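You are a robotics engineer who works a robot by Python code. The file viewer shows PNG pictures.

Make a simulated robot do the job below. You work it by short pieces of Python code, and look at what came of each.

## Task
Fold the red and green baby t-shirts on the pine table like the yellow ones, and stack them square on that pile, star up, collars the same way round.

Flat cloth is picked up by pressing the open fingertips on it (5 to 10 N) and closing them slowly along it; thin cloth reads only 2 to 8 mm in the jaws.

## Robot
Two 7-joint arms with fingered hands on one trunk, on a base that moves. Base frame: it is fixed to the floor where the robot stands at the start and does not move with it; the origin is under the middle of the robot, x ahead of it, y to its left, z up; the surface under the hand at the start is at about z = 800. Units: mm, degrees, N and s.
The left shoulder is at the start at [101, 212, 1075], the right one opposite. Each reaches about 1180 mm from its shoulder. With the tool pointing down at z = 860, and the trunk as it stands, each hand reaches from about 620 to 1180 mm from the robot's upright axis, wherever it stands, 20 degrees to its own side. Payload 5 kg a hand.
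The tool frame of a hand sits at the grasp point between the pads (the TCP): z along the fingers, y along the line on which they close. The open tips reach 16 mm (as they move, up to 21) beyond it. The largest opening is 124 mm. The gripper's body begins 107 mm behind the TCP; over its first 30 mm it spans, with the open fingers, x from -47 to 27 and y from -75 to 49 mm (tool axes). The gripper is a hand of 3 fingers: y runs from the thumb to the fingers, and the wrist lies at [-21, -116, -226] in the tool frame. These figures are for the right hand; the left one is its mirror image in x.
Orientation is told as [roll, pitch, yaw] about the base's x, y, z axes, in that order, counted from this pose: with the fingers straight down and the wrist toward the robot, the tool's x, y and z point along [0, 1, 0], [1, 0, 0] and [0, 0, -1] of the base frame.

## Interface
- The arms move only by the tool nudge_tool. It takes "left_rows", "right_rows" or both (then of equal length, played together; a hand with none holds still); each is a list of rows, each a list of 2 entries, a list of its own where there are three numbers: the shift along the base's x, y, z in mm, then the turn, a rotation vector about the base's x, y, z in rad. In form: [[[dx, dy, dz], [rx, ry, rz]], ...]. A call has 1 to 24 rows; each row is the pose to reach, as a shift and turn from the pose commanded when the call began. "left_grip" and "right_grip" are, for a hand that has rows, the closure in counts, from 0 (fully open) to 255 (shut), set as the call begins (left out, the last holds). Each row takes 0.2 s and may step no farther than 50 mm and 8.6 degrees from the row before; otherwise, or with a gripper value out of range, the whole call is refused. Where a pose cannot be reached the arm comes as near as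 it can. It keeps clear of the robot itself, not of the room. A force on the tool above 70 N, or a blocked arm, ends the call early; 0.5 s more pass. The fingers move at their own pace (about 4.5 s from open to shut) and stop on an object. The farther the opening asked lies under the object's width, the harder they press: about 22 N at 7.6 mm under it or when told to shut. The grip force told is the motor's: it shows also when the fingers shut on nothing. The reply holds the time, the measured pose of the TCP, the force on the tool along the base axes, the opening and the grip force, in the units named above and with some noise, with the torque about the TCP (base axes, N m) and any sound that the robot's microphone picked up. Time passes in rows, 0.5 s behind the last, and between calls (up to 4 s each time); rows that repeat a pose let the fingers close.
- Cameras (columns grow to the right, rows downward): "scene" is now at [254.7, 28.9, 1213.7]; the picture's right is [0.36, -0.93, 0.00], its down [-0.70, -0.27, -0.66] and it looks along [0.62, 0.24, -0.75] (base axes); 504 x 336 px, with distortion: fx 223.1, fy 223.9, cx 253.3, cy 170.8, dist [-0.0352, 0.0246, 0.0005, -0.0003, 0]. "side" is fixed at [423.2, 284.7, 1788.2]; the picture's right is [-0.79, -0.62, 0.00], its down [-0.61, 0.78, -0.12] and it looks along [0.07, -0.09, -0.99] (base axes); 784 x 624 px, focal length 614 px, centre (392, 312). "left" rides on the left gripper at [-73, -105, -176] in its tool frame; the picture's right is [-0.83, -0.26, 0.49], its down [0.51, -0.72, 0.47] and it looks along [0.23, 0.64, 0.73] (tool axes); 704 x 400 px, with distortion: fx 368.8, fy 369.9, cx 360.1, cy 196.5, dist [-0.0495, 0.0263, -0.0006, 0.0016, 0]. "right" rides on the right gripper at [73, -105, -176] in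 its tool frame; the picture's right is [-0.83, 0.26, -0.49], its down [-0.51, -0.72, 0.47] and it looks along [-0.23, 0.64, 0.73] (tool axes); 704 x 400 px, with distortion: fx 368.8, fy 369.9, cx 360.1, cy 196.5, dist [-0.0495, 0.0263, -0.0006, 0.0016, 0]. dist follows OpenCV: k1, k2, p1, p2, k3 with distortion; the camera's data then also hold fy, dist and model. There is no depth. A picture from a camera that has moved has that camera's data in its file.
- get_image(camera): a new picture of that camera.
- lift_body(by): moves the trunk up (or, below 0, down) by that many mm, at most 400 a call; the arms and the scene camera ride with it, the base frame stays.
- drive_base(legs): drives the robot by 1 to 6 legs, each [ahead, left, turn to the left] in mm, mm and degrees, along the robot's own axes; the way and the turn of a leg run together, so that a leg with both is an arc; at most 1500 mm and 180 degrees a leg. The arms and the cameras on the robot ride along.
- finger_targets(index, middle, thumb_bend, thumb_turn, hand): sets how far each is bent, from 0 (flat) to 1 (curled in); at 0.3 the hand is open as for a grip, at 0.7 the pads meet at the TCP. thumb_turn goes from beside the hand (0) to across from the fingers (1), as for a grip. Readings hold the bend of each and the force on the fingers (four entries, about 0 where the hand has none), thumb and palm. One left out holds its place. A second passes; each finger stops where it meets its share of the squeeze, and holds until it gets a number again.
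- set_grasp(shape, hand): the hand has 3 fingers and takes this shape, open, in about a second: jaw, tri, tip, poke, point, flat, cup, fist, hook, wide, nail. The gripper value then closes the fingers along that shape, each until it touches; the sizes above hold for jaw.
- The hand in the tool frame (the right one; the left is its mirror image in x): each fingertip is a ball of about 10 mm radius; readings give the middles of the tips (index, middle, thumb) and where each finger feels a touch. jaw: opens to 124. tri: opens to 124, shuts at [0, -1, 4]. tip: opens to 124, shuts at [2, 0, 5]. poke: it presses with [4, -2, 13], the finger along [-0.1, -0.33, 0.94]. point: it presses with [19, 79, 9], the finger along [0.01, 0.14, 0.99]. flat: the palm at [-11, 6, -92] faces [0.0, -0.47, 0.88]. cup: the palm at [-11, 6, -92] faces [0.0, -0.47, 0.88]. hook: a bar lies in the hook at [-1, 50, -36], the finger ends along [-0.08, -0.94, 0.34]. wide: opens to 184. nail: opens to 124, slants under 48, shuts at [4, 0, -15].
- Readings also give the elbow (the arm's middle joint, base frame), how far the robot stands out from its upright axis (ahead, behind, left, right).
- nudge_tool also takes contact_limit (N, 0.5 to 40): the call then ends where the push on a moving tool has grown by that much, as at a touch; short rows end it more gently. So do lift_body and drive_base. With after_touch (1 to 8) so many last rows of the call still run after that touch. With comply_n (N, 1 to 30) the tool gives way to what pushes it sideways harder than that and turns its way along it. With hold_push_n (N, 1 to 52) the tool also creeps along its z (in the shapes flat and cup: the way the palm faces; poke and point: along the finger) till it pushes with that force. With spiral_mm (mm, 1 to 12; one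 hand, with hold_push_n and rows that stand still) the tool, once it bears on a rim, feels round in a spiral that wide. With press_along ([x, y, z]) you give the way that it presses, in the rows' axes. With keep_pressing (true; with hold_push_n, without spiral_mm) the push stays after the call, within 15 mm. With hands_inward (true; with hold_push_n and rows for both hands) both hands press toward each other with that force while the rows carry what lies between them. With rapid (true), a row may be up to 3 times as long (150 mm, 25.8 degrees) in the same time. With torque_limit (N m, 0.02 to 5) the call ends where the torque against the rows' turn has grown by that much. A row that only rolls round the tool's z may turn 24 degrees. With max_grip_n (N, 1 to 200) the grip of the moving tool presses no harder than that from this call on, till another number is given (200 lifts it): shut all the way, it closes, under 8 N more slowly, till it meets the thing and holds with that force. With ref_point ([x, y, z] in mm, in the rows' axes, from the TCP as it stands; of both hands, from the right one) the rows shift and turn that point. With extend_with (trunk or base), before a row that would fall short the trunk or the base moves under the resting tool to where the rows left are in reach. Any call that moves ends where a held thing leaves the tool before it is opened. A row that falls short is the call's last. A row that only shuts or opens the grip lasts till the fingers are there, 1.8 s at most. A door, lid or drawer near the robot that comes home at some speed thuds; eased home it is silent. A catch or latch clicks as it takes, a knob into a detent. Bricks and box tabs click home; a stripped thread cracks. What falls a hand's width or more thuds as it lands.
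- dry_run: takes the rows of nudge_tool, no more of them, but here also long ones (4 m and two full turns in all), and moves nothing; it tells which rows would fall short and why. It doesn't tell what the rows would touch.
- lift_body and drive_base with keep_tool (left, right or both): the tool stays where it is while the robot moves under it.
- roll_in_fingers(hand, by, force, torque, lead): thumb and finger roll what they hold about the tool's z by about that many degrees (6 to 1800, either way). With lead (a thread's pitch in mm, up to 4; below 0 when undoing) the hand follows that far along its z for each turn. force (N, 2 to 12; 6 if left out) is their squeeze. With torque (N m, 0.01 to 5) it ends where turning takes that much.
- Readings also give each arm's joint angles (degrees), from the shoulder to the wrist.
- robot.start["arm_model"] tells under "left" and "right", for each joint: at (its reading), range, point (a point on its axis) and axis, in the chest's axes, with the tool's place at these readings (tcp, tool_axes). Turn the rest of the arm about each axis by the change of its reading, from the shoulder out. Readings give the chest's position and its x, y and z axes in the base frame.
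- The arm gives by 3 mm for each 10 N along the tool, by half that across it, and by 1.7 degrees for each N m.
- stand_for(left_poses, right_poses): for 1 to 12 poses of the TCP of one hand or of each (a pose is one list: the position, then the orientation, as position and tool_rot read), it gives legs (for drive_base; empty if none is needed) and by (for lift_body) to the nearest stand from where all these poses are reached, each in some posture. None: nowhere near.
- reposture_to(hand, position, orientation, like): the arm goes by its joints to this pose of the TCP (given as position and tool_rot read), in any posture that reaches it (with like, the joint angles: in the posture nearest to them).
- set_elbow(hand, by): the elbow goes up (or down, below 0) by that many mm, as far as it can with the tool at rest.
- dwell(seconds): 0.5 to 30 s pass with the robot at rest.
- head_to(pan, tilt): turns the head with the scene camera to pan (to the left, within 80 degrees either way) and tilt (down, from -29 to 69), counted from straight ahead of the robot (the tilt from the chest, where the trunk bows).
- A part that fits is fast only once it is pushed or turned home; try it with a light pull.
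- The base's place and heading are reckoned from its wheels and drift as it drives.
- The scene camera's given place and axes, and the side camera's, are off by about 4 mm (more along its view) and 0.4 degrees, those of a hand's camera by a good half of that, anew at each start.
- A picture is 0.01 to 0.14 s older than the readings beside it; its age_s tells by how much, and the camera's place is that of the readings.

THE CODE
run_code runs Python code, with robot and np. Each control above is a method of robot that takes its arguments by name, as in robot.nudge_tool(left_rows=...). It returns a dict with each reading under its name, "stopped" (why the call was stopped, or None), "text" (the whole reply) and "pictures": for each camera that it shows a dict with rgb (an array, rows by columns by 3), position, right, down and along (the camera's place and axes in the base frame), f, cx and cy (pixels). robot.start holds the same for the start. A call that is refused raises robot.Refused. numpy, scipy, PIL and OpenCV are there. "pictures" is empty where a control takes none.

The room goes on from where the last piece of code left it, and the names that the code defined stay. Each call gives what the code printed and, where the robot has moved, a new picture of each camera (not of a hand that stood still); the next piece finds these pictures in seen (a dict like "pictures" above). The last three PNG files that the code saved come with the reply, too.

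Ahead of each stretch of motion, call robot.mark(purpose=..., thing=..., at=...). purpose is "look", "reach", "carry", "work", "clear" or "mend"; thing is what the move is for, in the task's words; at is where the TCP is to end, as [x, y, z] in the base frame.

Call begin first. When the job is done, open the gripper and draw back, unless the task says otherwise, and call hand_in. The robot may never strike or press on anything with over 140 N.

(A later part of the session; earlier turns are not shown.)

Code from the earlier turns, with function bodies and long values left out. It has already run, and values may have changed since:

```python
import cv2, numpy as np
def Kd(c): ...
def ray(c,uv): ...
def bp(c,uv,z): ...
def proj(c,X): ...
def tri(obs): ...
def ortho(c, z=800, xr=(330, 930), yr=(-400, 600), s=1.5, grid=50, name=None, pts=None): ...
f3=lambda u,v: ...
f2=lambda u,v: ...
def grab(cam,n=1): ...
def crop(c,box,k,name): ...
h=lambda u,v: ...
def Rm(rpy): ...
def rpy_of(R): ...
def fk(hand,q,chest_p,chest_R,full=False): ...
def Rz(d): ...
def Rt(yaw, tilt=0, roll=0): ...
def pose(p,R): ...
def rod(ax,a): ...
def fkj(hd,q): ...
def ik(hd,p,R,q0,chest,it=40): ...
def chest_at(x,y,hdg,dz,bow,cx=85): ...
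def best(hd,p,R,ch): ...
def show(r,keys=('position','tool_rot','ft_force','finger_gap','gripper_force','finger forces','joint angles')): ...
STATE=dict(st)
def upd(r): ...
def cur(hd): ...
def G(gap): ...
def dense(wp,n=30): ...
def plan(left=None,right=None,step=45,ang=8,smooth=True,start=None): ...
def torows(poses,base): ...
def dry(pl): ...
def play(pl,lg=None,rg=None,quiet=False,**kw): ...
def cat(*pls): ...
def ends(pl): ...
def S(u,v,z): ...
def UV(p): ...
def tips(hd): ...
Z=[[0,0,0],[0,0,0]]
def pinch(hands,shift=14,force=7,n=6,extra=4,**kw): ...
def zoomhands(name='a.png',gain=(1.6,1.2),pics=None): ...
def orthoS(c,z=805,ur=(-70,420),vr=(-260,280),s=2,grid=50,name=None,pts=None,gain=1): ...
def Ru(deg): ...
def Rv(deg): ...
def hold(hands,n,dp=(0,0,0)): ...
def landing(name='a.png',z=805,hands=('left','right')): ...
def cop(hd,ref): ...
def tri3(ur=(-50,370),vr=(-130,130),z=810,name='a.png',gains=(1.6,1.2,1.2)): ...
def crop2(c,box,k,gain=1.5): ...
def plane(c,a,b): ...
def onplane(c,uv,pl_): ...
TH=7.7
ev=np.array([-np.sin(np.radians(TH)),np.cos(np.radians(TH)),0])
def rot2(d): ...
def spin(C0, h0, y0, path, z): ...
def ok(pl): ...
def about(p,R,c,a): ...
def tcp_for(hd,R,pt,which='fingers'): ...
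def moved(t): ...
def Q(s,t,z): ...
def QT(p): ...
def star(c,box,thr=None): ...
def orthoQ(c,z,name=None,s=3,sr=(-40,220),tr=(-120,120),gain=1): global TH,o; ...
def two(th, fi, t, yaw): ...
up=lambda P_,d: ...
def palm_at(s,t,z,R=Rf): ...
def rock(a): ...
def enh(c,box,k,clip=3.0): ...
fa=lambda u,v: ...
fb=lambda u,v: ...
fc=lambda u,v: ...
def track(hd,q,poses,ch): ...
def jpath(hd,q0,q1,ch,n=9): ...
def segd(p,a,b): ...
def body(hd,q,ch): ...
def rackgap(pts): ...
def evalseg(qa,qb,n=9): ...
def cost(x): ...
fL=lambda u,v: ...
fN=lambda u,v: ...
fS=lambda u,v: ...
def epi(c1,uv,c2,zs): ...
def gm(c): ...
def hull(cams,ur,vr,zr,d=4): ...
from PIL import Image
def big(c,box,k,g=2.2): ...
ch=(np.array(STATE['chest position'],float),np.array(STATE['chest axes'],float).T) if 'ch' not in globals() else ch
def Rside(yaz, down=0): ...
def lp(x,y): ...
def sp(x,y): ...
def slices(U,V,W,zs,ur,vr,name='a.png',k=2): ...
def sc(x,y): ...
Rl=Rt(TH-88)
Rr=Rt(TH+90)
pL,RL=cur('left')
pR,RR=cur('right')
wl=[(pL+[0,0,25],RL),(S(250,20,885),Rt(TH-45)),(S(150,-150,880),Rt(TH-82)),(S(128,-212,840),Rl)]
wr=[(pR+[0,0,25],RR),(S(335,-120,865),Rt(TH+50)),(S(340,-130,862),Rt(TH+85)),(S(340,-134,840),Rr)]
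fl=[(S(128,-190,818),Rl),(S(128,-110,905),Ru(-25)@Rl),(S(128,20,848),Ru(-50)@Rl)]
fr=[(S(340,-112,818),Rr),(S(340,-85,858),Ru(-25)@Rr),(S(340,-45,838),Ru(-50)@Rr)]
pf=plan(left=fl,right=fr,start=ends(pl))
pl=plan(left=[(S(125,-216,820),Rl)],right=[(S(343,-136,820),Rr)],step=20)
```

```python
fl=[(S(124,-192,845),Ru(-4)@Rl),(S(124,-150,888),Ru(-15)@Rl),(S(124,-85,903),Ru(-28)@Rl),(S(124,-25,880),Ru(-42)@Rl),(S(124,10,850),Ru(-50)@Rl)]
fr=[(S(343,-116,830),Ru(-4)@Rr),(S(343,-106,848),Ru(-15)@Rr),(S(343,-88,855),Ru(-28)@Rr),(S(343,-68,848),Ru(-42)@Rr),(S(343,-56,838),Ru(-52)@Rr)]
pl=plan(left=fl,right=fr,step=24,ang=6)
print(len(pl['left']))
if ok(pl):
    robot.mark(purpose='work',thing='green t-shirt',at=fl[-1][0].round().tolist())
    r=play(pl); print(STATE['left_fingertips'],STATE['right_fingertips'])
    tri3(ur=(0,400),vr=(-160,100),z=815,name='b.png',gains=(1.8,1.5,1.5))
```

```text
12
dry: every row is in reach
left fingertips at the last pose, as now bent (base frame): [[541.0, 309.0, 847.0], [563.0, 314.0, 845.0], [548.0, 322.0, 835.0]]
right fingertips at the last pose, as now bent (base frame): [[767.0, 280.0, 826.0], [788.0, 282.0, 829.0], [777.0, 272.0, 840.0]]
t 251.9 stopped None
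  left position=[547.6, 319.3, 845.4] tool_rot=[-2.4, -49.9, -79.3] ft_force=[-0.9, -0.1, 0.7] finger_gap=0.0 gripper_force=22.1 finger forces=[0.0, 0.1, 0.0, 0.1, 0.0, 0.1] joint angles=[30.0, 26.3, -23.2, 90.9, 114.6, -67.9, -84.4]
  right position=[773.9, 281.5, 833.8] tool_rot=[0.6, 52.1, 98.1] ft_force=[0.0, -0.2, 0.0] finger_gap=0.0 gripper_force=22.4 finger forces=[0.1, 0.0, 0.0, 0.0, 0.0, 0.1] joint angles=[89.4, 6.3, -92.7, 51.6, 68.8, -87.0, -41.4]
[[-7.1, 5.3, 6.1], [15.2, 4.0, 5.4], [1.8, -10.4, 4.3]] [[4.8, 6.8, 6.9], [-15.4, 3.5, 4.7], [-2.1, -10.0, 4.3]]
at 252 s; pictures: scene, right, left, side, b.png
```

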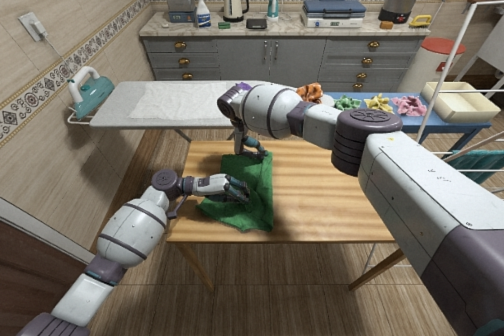

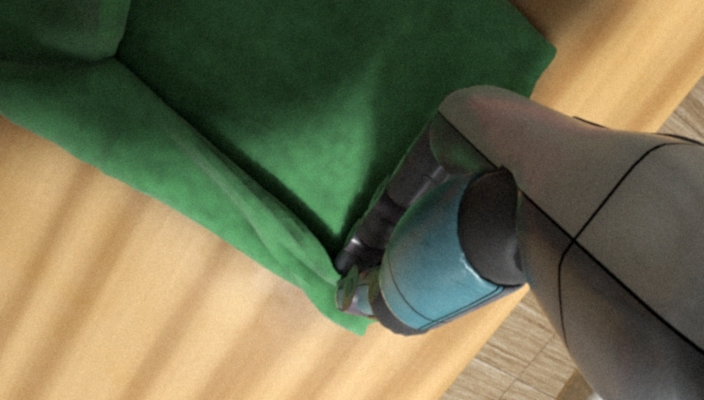

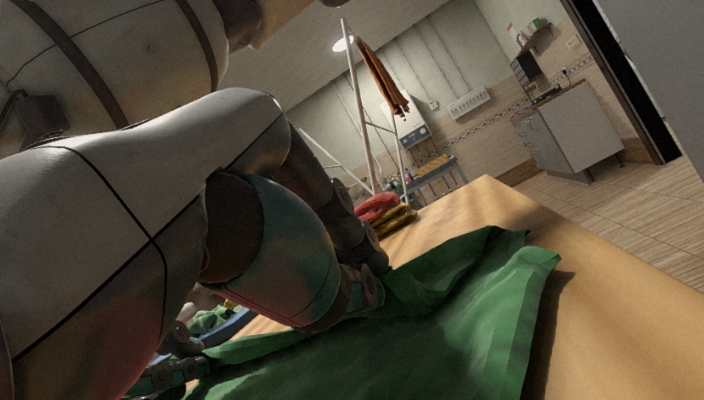

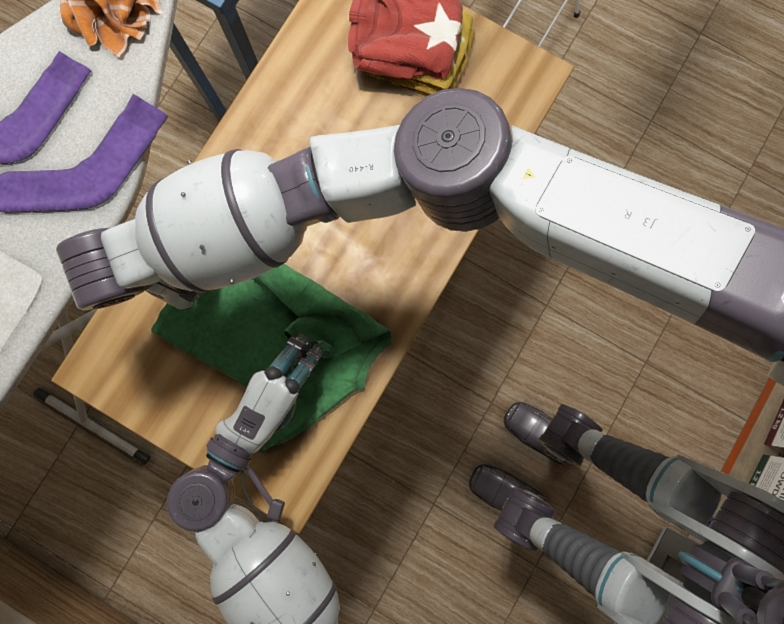

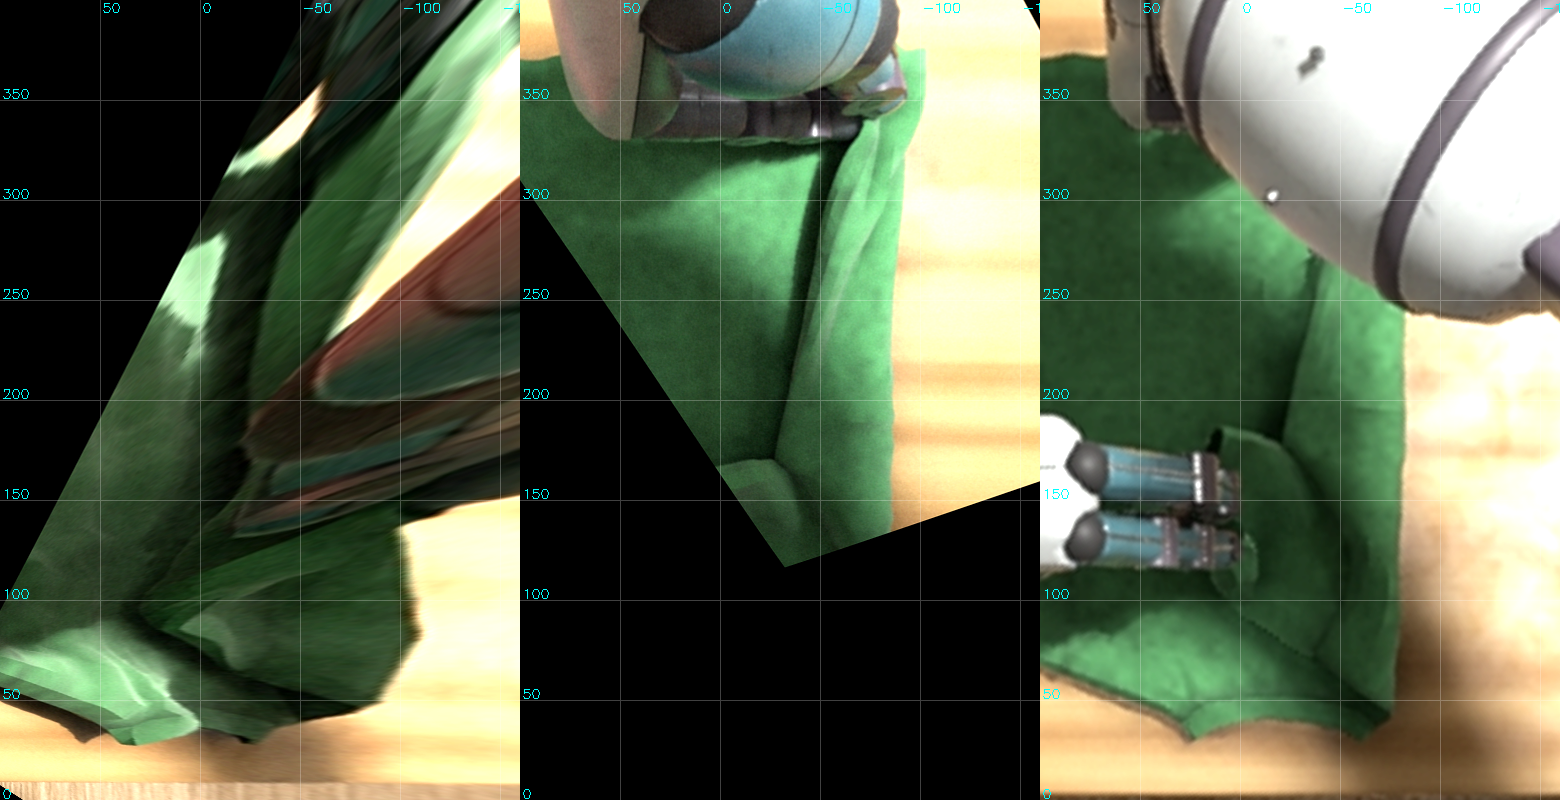

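```python
cs={k:grab(k,6) for k in ['scene','side','left','right']}
Image.fromarray(big(cs['scene'],(190,135,300,245),9,1.9)).save('a.png')
Image.fromarray(big(cs['right'],(150,130,450,370),4,1.7)).save('b.png')
orthoS(cs['scene'],815,ur=(0,400),vr=(-160,160),s=2.5,name='c.png',gain=1.8);
```

```text
at 252 s; pictures: a.png, b.png, c.png
```

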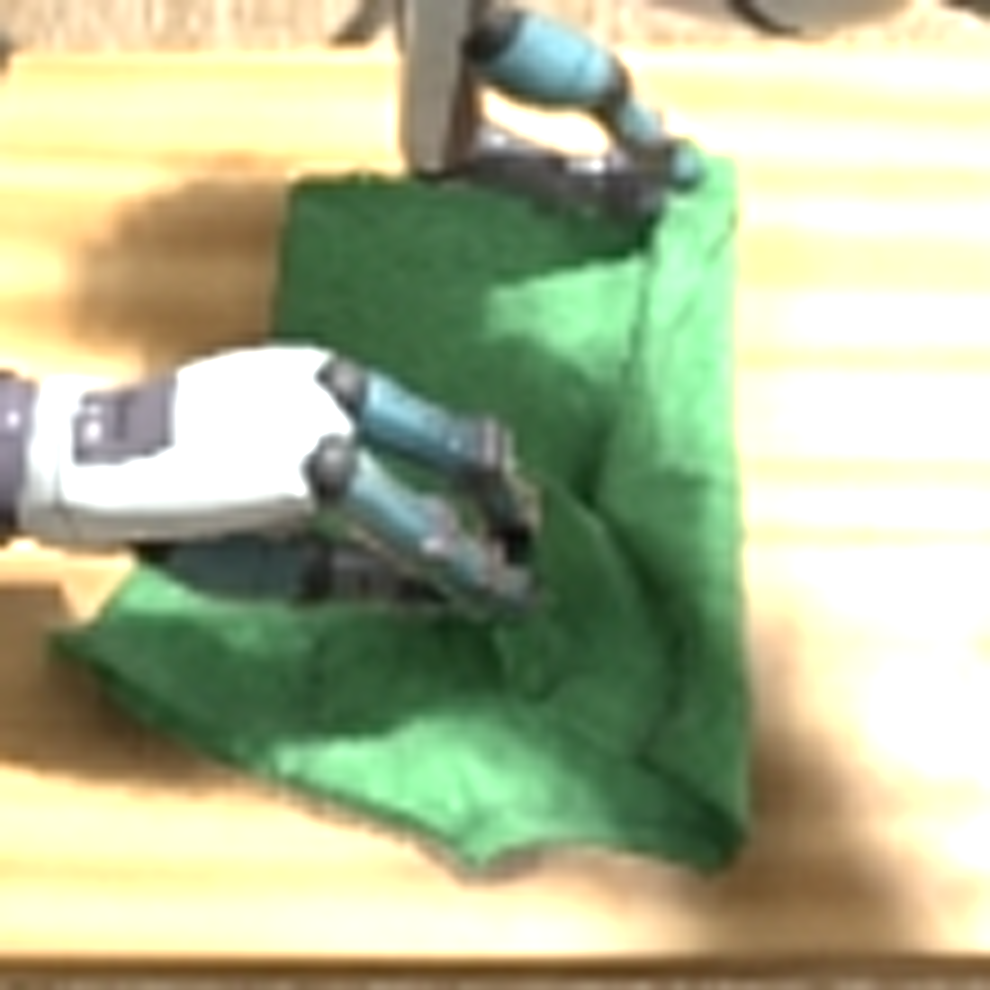

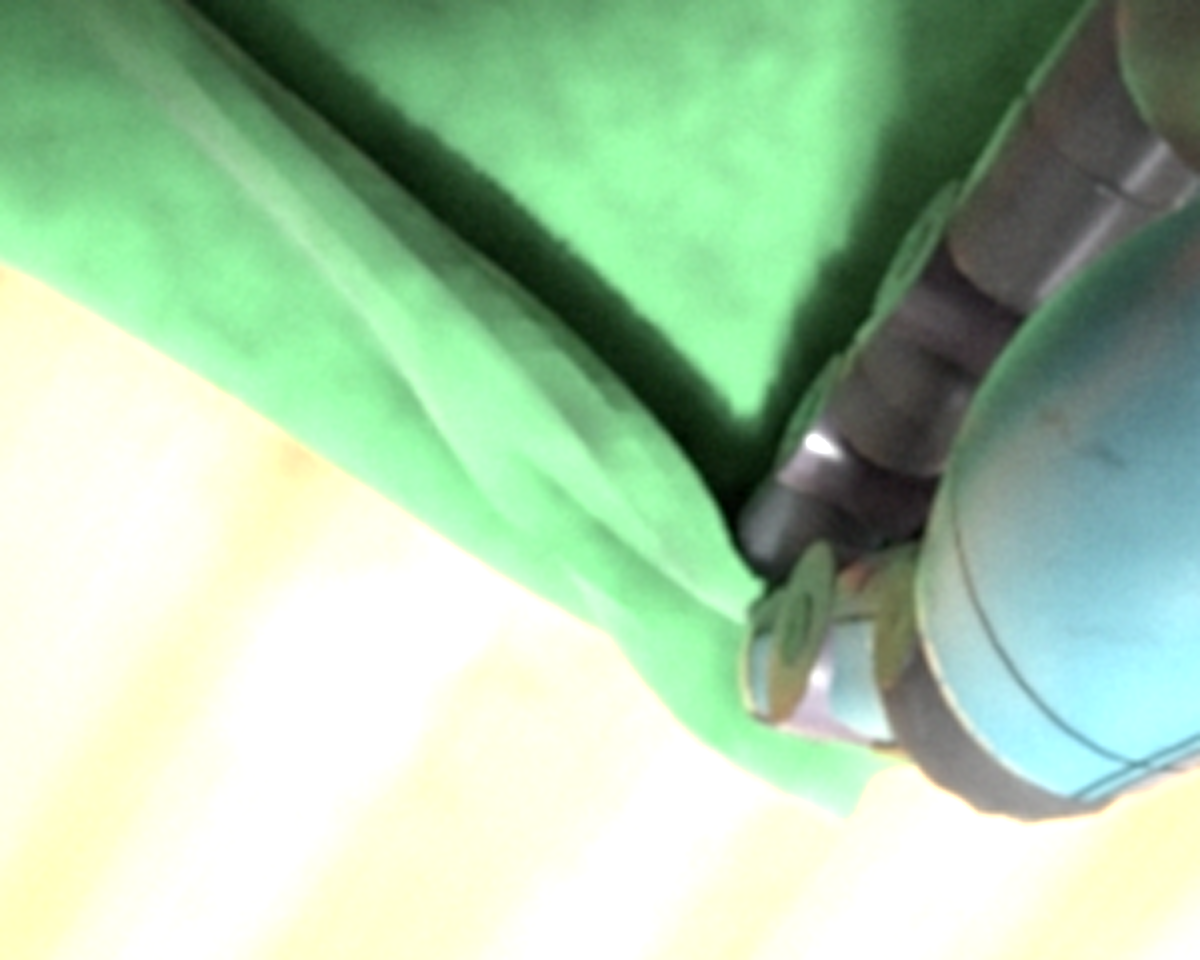

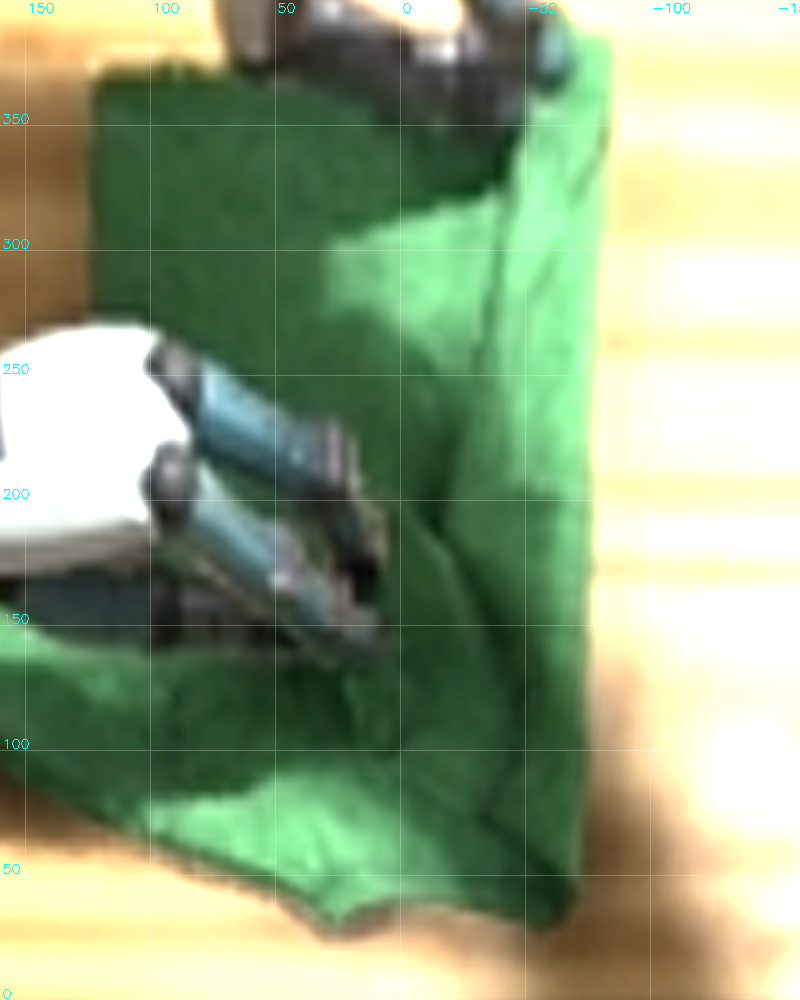

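```python
RL=Ru(-50)@Rl; RR=Ru(-54)@Rr
pl=plan(left=[(S(124,1,846),RL)],right=[(S(343,-38,836),RR)],step=9)
if ok(pl):
    robot.mark(purpose='work',thing='green t-shirt',at=S(343,-38,836).round().tolist())
    r=play(pl,quiet=True)
    p0=hold(['left','right'],5,(0,0,10))
    wl=[(S(124,22,868),RL),(S(128,60,895),Ru(-44)@Rl),(S(200,165,905),Ru(-22)@Rl)]
    wr=[(S(343,-20,858),RR),(S(341,-5,890),Ru(-42)@Rr),(S(305,-60,925),Ru(-8)@Rr)]
    pl=cat(p0,plan(left=wl,right=wr,step=35,ang=8,start=ends(p0)))
    if ok(pl):
        robot.mark(purpose='clear',thing='green t-shirt',at=wl[-1][0].round().tolist())
        r=play(pl,lg=G(30),rg=G(30))
        cs={k:grab(k,4) for k in ['scene','side','left','right']}
        Image.fromarray(np.hstack([orthoS(cs[k],812,ur=(0,400),vr=(-140,220),s=2.2,gain=1.5) for k in ('side','scene')])).save('a.png')
```

```text
dry: every row is in reach
left fingertips at the last pose, as now bent (base frame): [[542.0, 298.0, 847.0], [564.0, 303.0, 846.0], [550.0, 311.0, 836.0]]
right fingertips at the last pose, as now bent (base frame): [[765.0, 297.0, 827.0], [786.0, 299.0, 832.0], [773.0, 290.0, 842.0]]
dry: every row is in reach
left fingertips at the last pose, as now bent (base frame): [[594.0, 471.0, 902.0], [617.0, 477.0, 902.0], [602.0, 488.0, 898.0]]
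right fingertips at the last pose, as now bent (base frame): [[730.0, 277.0, 918.0], [751.0, 277.0, 921.0], [739.0, 262.0, 923.0]]
t 256.4 stopped None
  left position=[601.3, 479.9, 905.0] tool_rot=[-1.0, -22.5, -80.0] ft_force=[-0.7, 0.4, 0.2] finger_gap=31.8 gripper_force=0.1 finger forces=[0.0, 0.0, 0.1, 0.0, 0.0, 0.0] joint angles=[45.9, 40.9, -28.4, 92.0, 102.6, -74.8, -67.5]
  right position=[735.4, 271.6, 925.2] tool_rot=[-0.1, 7.9, 97.5] ft_force=[0.0, 0.1, 0.0] finger_gap=29.4 gripper_force=0.0 finger forces=[0.0, 0.0, 0.0, 0.1, 0.0, 0.0] joint angles=[82.8, 30.6, -70.8, 79.8, 89.4, -71.5, -47.7]
at 256 s; pictures: scene, right, left, side, a.png
```

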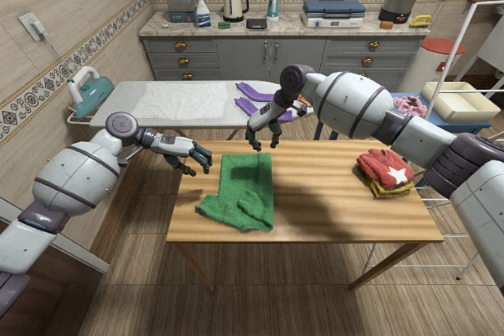

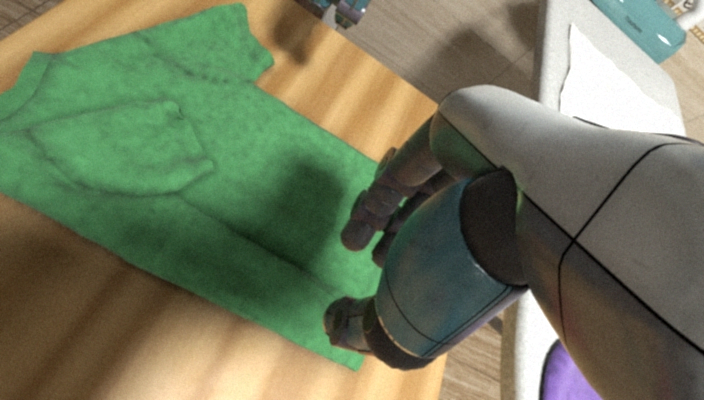

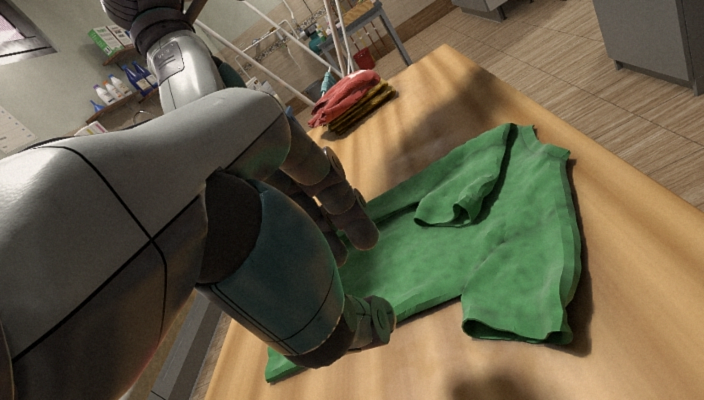

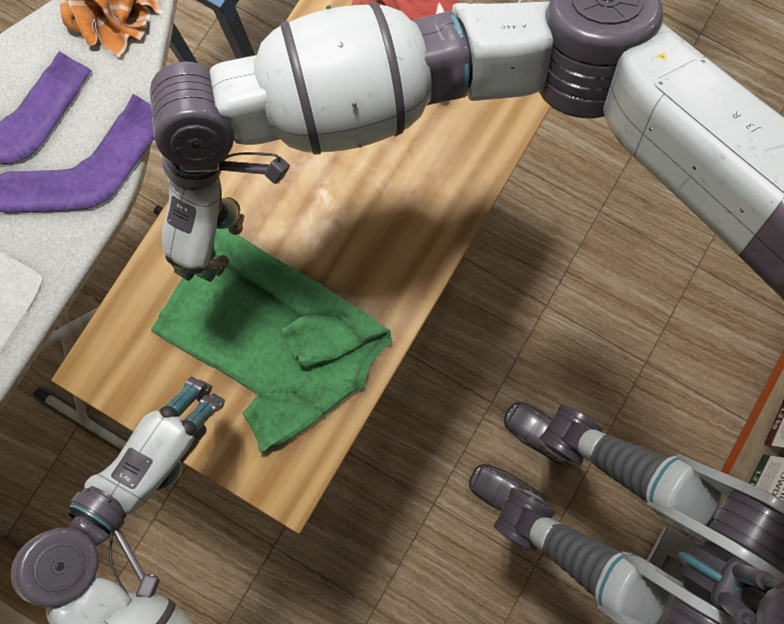

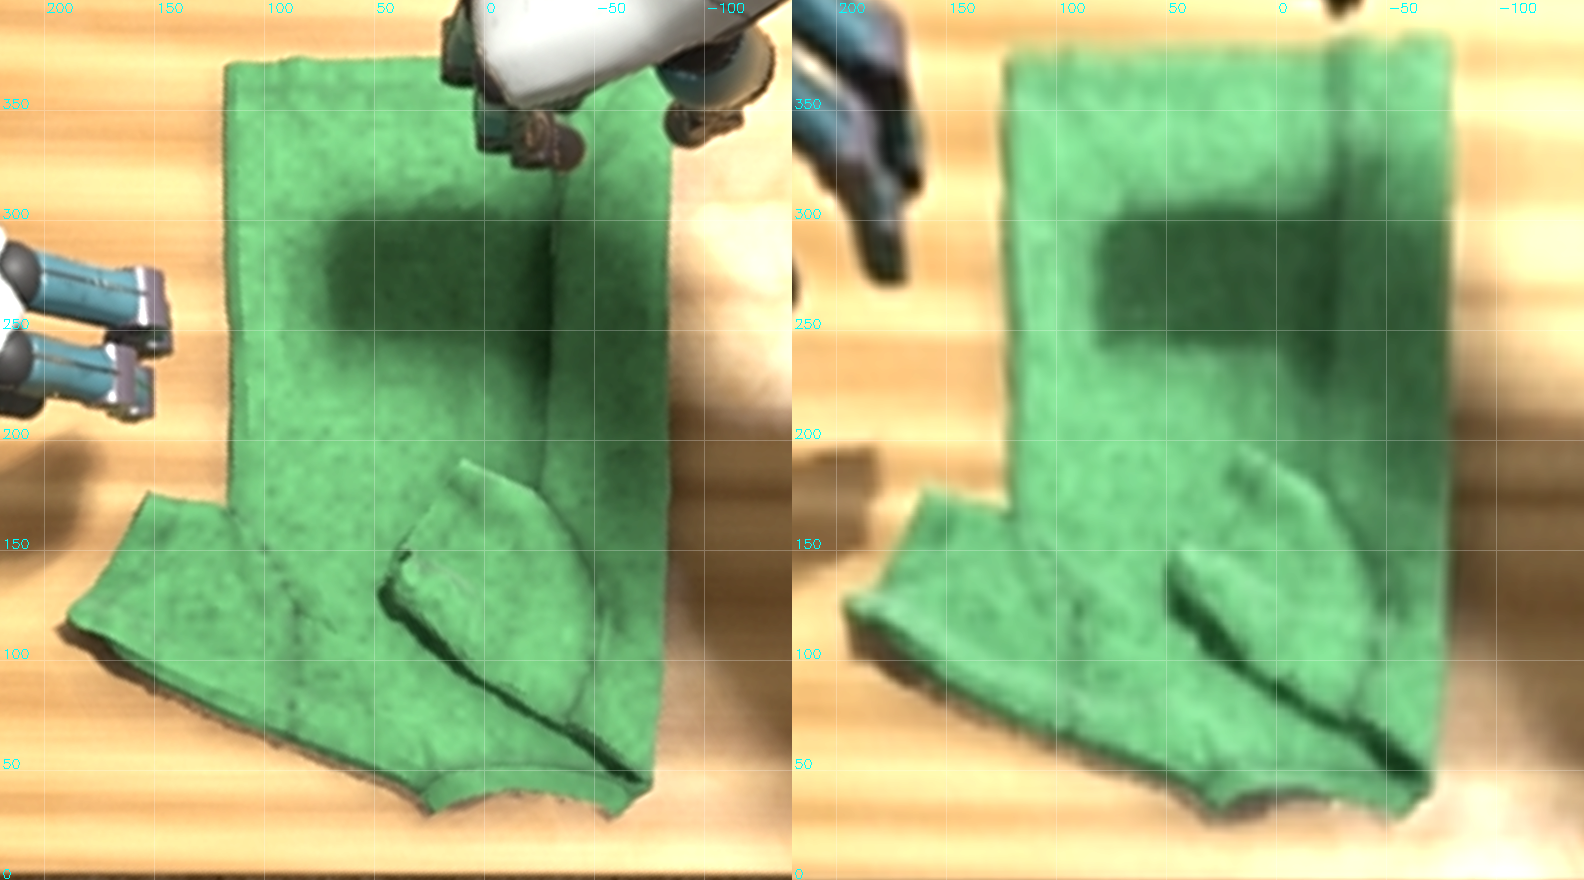

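```python
Rl=Rt(TH-90); Rr=Rt(TH+88)
wl=[(S(285,150,895),Rt(TH-89,-10)),(S(338,112,870),Rt(TH-90,-2)),(S(342,102,842),Rl)]
wr=[(S(190,-20,915),Rt(TH+89,2)),(S(132,130,885),Rr),(S(127,172,845),Rr)]
pl=plan(left=wl,right=wr,step=42,ang=8)
print(len(pl['left']))
if ok(pl):
    robot.mark(purpose='reach',thing='green t-shirt',at=S(127,172,817).round().tolist())
    r=play(pl)
    landing(z=810)
    tri3(ur=(60,400),vr=(20,240),z=810,name='b.png',gains=(1.8,1.5,1.5))
```

```text
9
dry: every row is in reach
left fingertips at the last pose, as now bent (base frame): [[745.0, 412.0, 837.0], [770.0, 415.0, 837.0], [748.0, 464.0, 839.0]]
right fingertips at the last pose, as now bent (base frame): [[518.0, 503.0, 840.0], [542.0, 505.0, 840.0], [531.0, 453.0, 841.0]]
t 259.4 stopped None
  left position=[751.0, 439.4, 842.0] tool_rot=[0.0, 0.4, -82.6] ft_force=[-0.4, 0.2, -0.5] finger_gap=31.8 gripper_force=0.1 finger forces=[0.1, 0.0, 0.0, 0.0, 0.0, 0.0] joint angles=[67.0, 24.5, -45.0, 65.8, 80.5, -79.4, -67.4]
  right position=[529.5, 479.2, 845.2] tool_rot=[0.1, 0.1, 95.8] ft_force=[0.2, -0.1, -0.1] finger_gap=29.4 gripper_force=0.0 finger forces=[0.1, 0.1, 0.1, 0.1, 0.1, 0.1] joint angles=[72.5, 20.3, -77.6, 96.3, 69.4, -57.2, -19.6]
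left [[333.0, 79.0], [358.0, 78.0], [342.0, 130.0]] [837. 837. 839.]
right [[120.0, 198.0], [144.0, 197.0], [128.0, 147.0]] [840. 840. 842.]
at 259 s; pictures: scene, right, left, side, a.png, b.png
```

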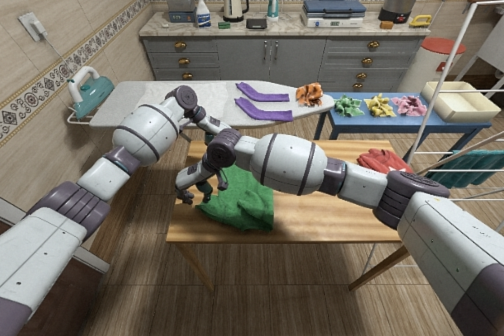

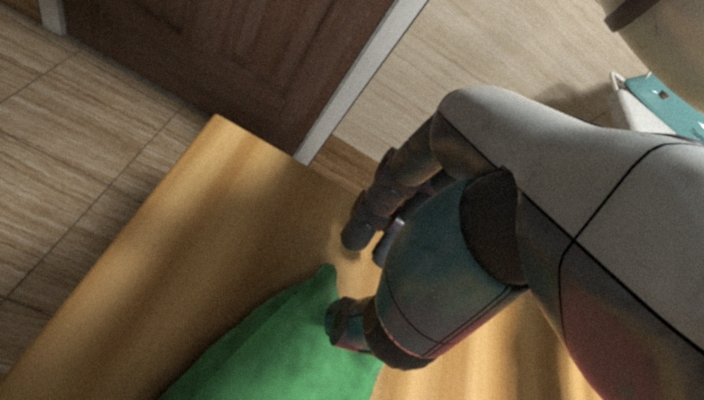

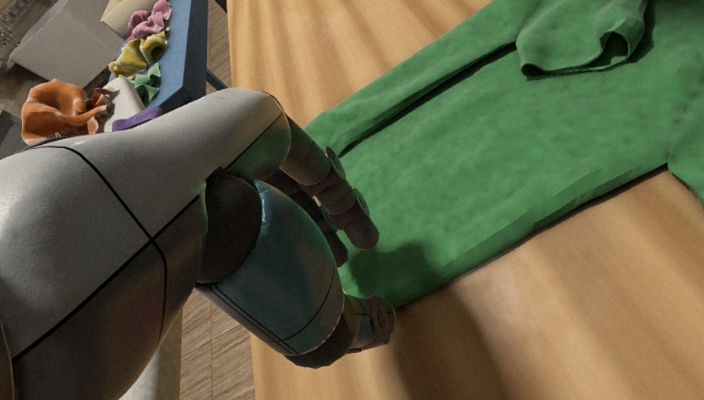

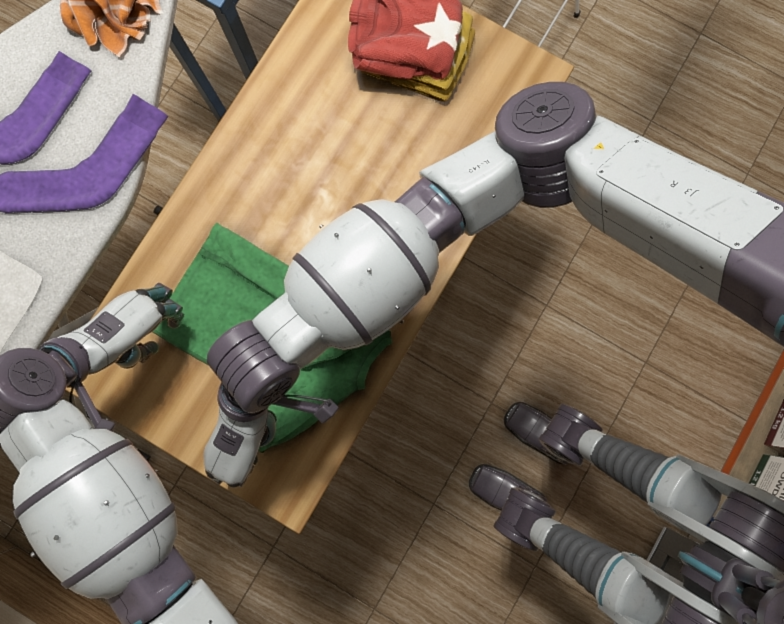

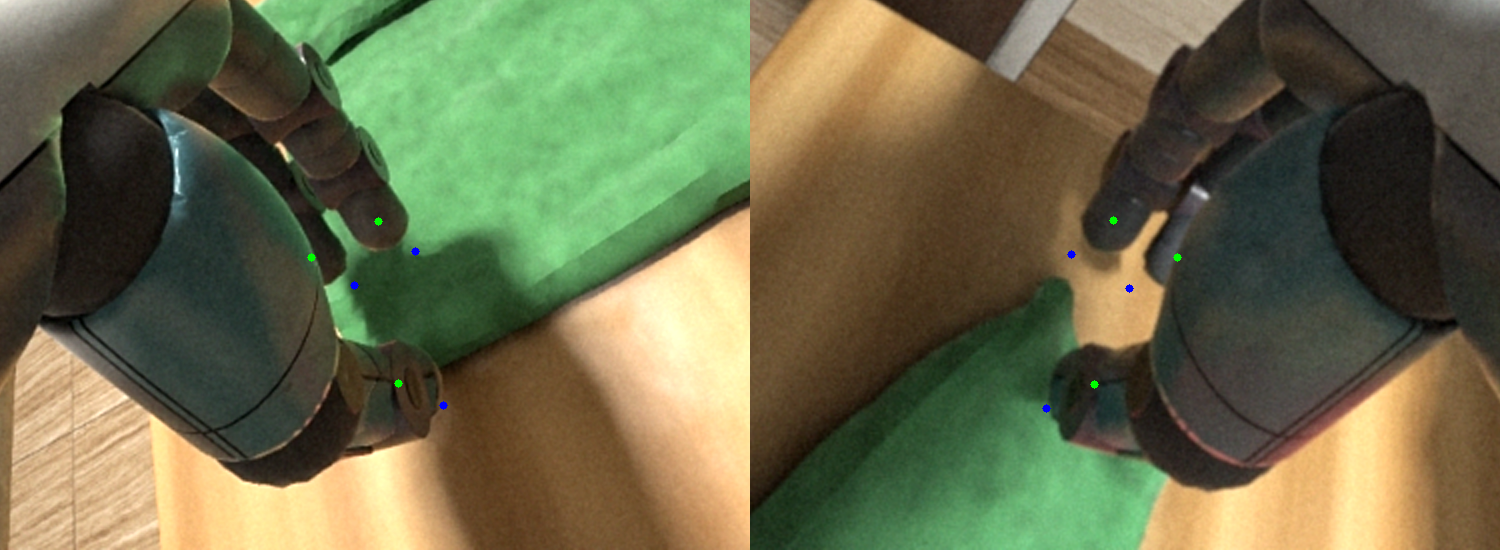

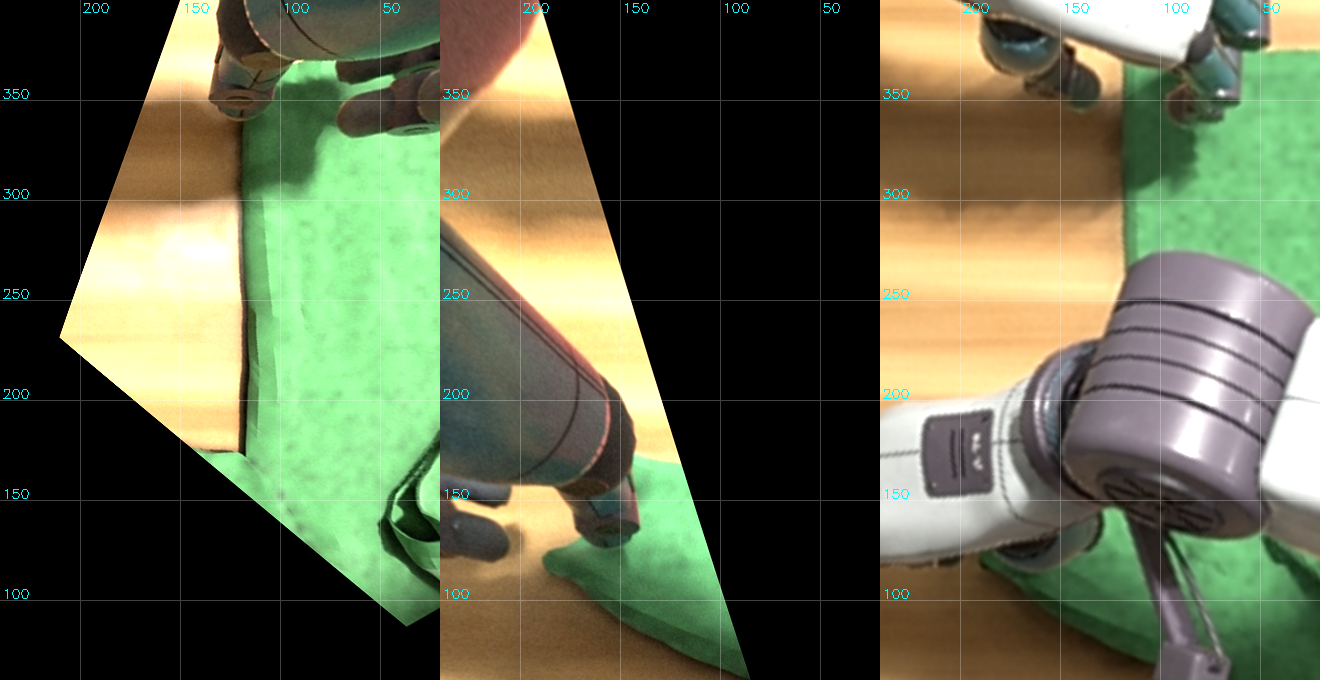

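```python
pl=plan(left=[(S(344,105,819),Rl)],right=[(S(124,170,819),Rr)],step=16)
if ok(pl):
    play(pl,quiet=True)
    r=upd(robot.nudge_tool(left_rows=[Z]*4,right_rows=[Z]*4,hold_push_n=8)); show(r)
    r=pinch(['left','right'],shift={'left':19,'right':-17},force=8)
    print(STATE['left_fingertips'],STATE['right_fingertips'],UV(cur('left')[0]),UV(cur('right')[0]))
    zoomhands(gain=(1.8,1.8))
```

```text
dry: every row is in reach
left fingertips at the last pose, as now bent (base frame): [[747.0, 414.0, 814.0], [772.0, 417.0, 814.0], [749.0, 465.0, 816.0]]
right fingertips at the last pose, as now bent (base frame): [[515.0, 499.0, 814.0], [539.0, 502.0, 814.0], [528.0, 449.0, 815.0]]
t 262.4 stopped None
  left position=[753.1, 438.5, 812.6] tool_rot=[0.1, -0.4, -82.1] ft_force=[0.4, 1.0, 10.3] finger_gap=30.3 gripper_force=0.1 finger forces=[0.0, 0.1, 0.1, 0.0, 1.5, 0.0] joint angles=[65.8, 23.2, -44.7, 62.3, 80.4, -77.4, -70.4]
  right position=[525.1, 474.9, 815.3] tool_rot=[-0.1, 0.4, 95.8] ft_force=[0.6, -1.2, 8.8] finger_gap=30.6 gripper_force=0.0 finger forces=[0.0, 0.0, 0.1, 0.1, 0.0, 0.0] joint angles=[71.0, 20.4, -79.0, 94.8, 68.4, -55.2, -20.9]
t 265.0 stopped None
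  left position=[755.5, 420.7, 813.1] tool_rot=[0.2, -0.1, -82.1] ft_force=[-1.5, 1.0, 8.0] finger_gap=0.0 gripper_force=22.0 finger forces=[0.0, 0.0, 0.0, 0.0, 0.1, 0.1] joint angles=[65.9, 22.1, -45.2, 62.7, 79.3, -76.9, -69.0]
  right position=[526.6, 458.7, 815.4] tool_rot=[-0.1, 0.1, 95.8] ft_force=[-0.6, 0.5, 6.0] finger_gap=0.0 gripper_force=21.5 finger forces=[0.0, 3.5, 0.0, 0.1, 0.1, 0.0] joint angles=[70.6, 22.3, -78.6, 96.2, 69.1, -54.8, -21.8]
[[-6.3, 2.8, 6.0], [15.9, 3.0, 4.8], [2.2, -8.1, 3.5]] [[3.0, 7.0, 6.2], [-16.8, 3.0, 6.1], [-4.8, -8.8, 3.1]] [344.02965776  84.71177573] [122.28507839 153.03857516]
at 265 s; pictures: scene, right, left, side, a.png
```

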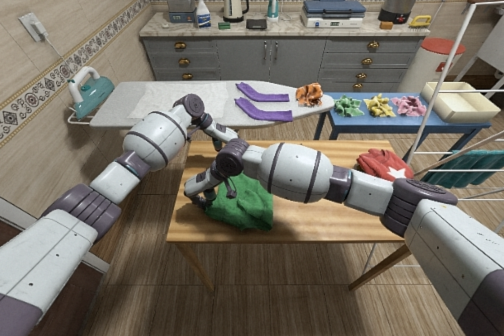

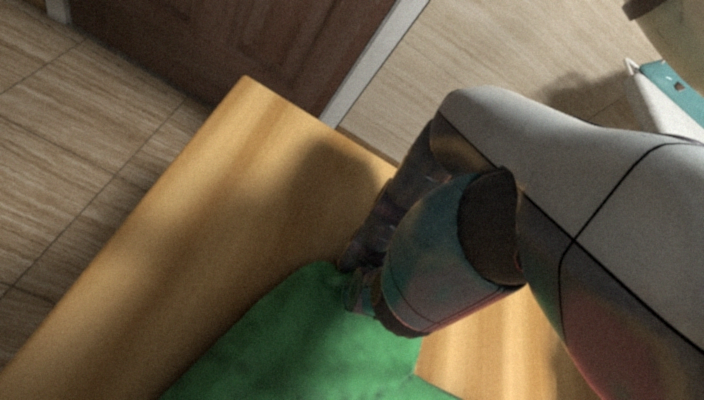

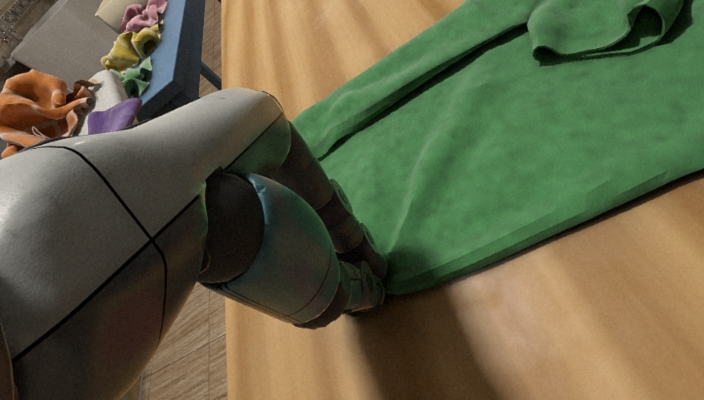

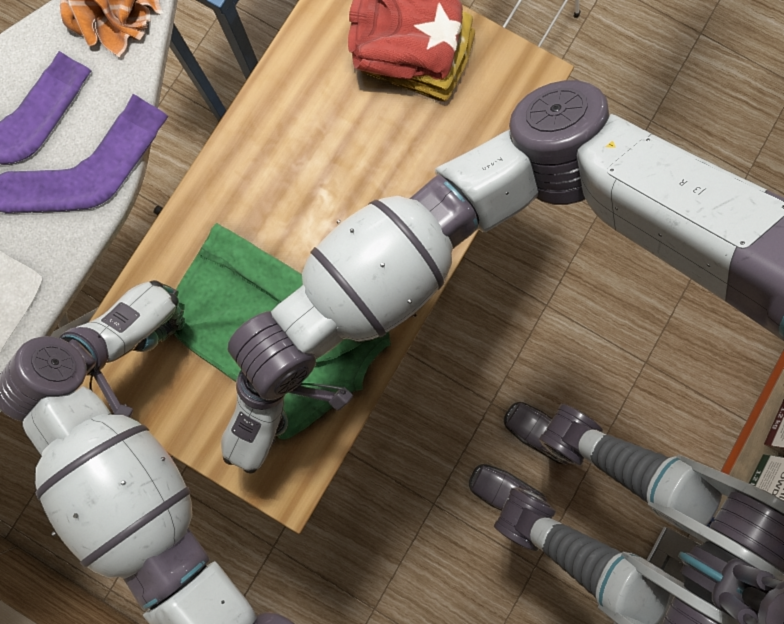

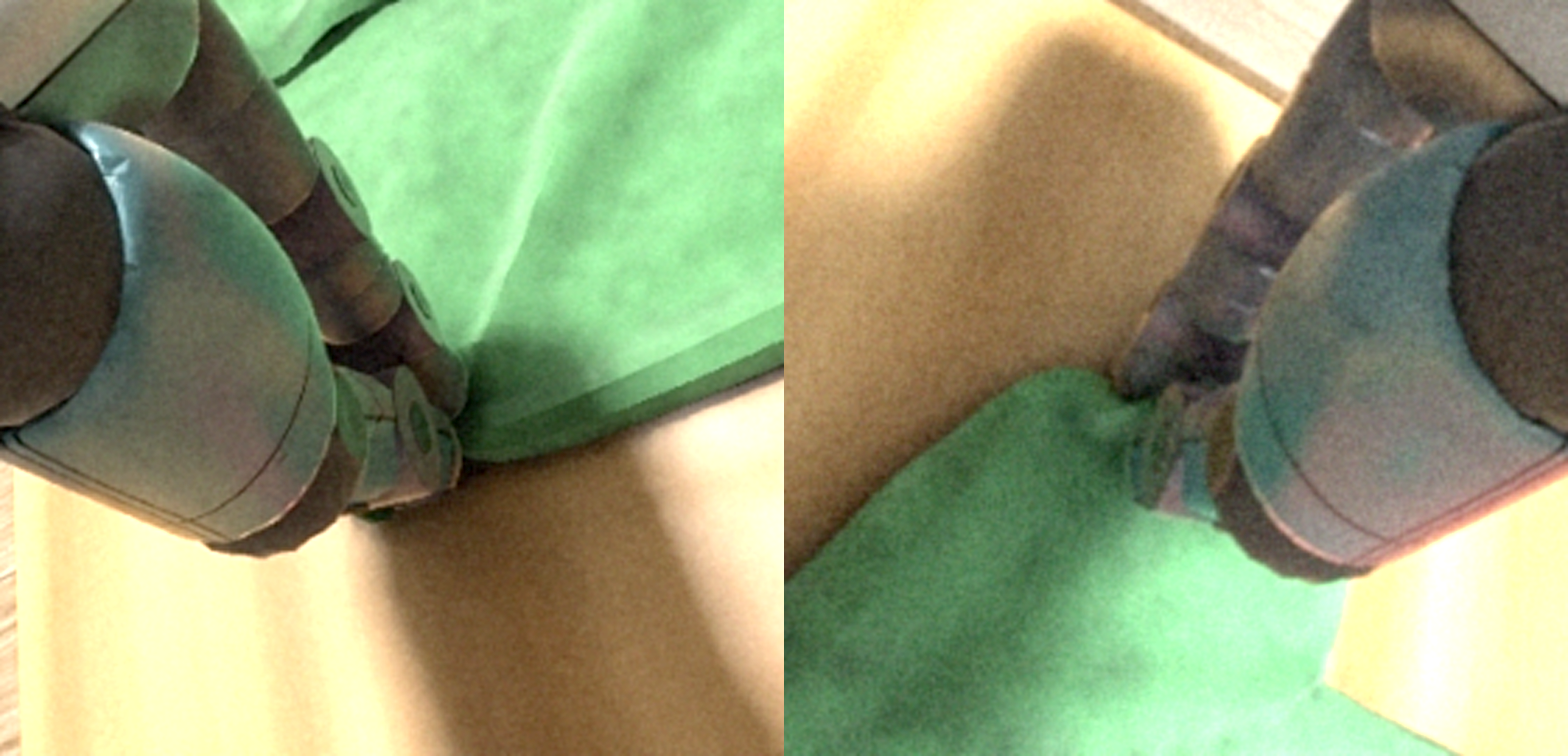

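```python
fr=[(S(122,147,843),Ru(4)@Rr),(S(122,125,872),Ru(11)@Rr)]
fl=[(S(344,85,828),Ru(4)@Rl),(S(344,79,842),Ru(11)@Rl)]
pl=plan(left=fl,right=fr,step=20,ang=6)
if ok(pl):
    robot.mark(purpose='work',thing='green t-shirt',at=S(122,-40,850).round().tolist())
    r=play(pl); print(STATE['left_fingertips'],STATE['right_fingertips'])
    zoomhands(gain=(1.8,1.8))
```

```text
dry: every row is in reach
left fingertips at the last pose, as now bent (base frame): [[750.0, 412.0, 832.0], [772.0, 415.0, 832.0], [757.0, 425.0, 835.0]]
right fingertips at the last pose, as now bent (base frame): [[519.0, 434.0, 864.0], [547.0, 437.0, 862.0], [534.0, 422.0, 863.0]]
t 267.9 stopped None
  left position=[756.6, 415.7, 838.3] tool_rot=[-0.1, 11.0, -82.1] ft_force=[-0.5, 0.3, -0.6] finger_gap=0.0 gripper_force=21.9 finger forces=[0.0, 0.0, 0.0, 0.0, 0.0, 0.0] joint angles=[70.0, 21.4, -50.5, 66.0, 71.6, -81.2, -60.0]
  right position=[531.1, 430.1, 866.9] tool_rot=[0.6, -11.3, 95.5] ft_force=[0.3, 0.1, -0.2] finger_gap=0.0 gripper_force=21.3 finger forces=[0.0, 0.0, 0.0, 0.1, 0.0, 0.0] joint angles=[67.7, 29.7, -72.3, 102.3, 78.2, -49.1, -29.1]
[[-6.3, 2.8, 6.0], [14.8, 2.1, 4.9], [2.3, -7.4, 4.1]] [[11.2, 3.4, 5.1], [-16.9, 4.5, 5.4], [-3.0, -8.9, 3.2]]
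at 268 s; pictures: scene, right, left, side, a.png
```

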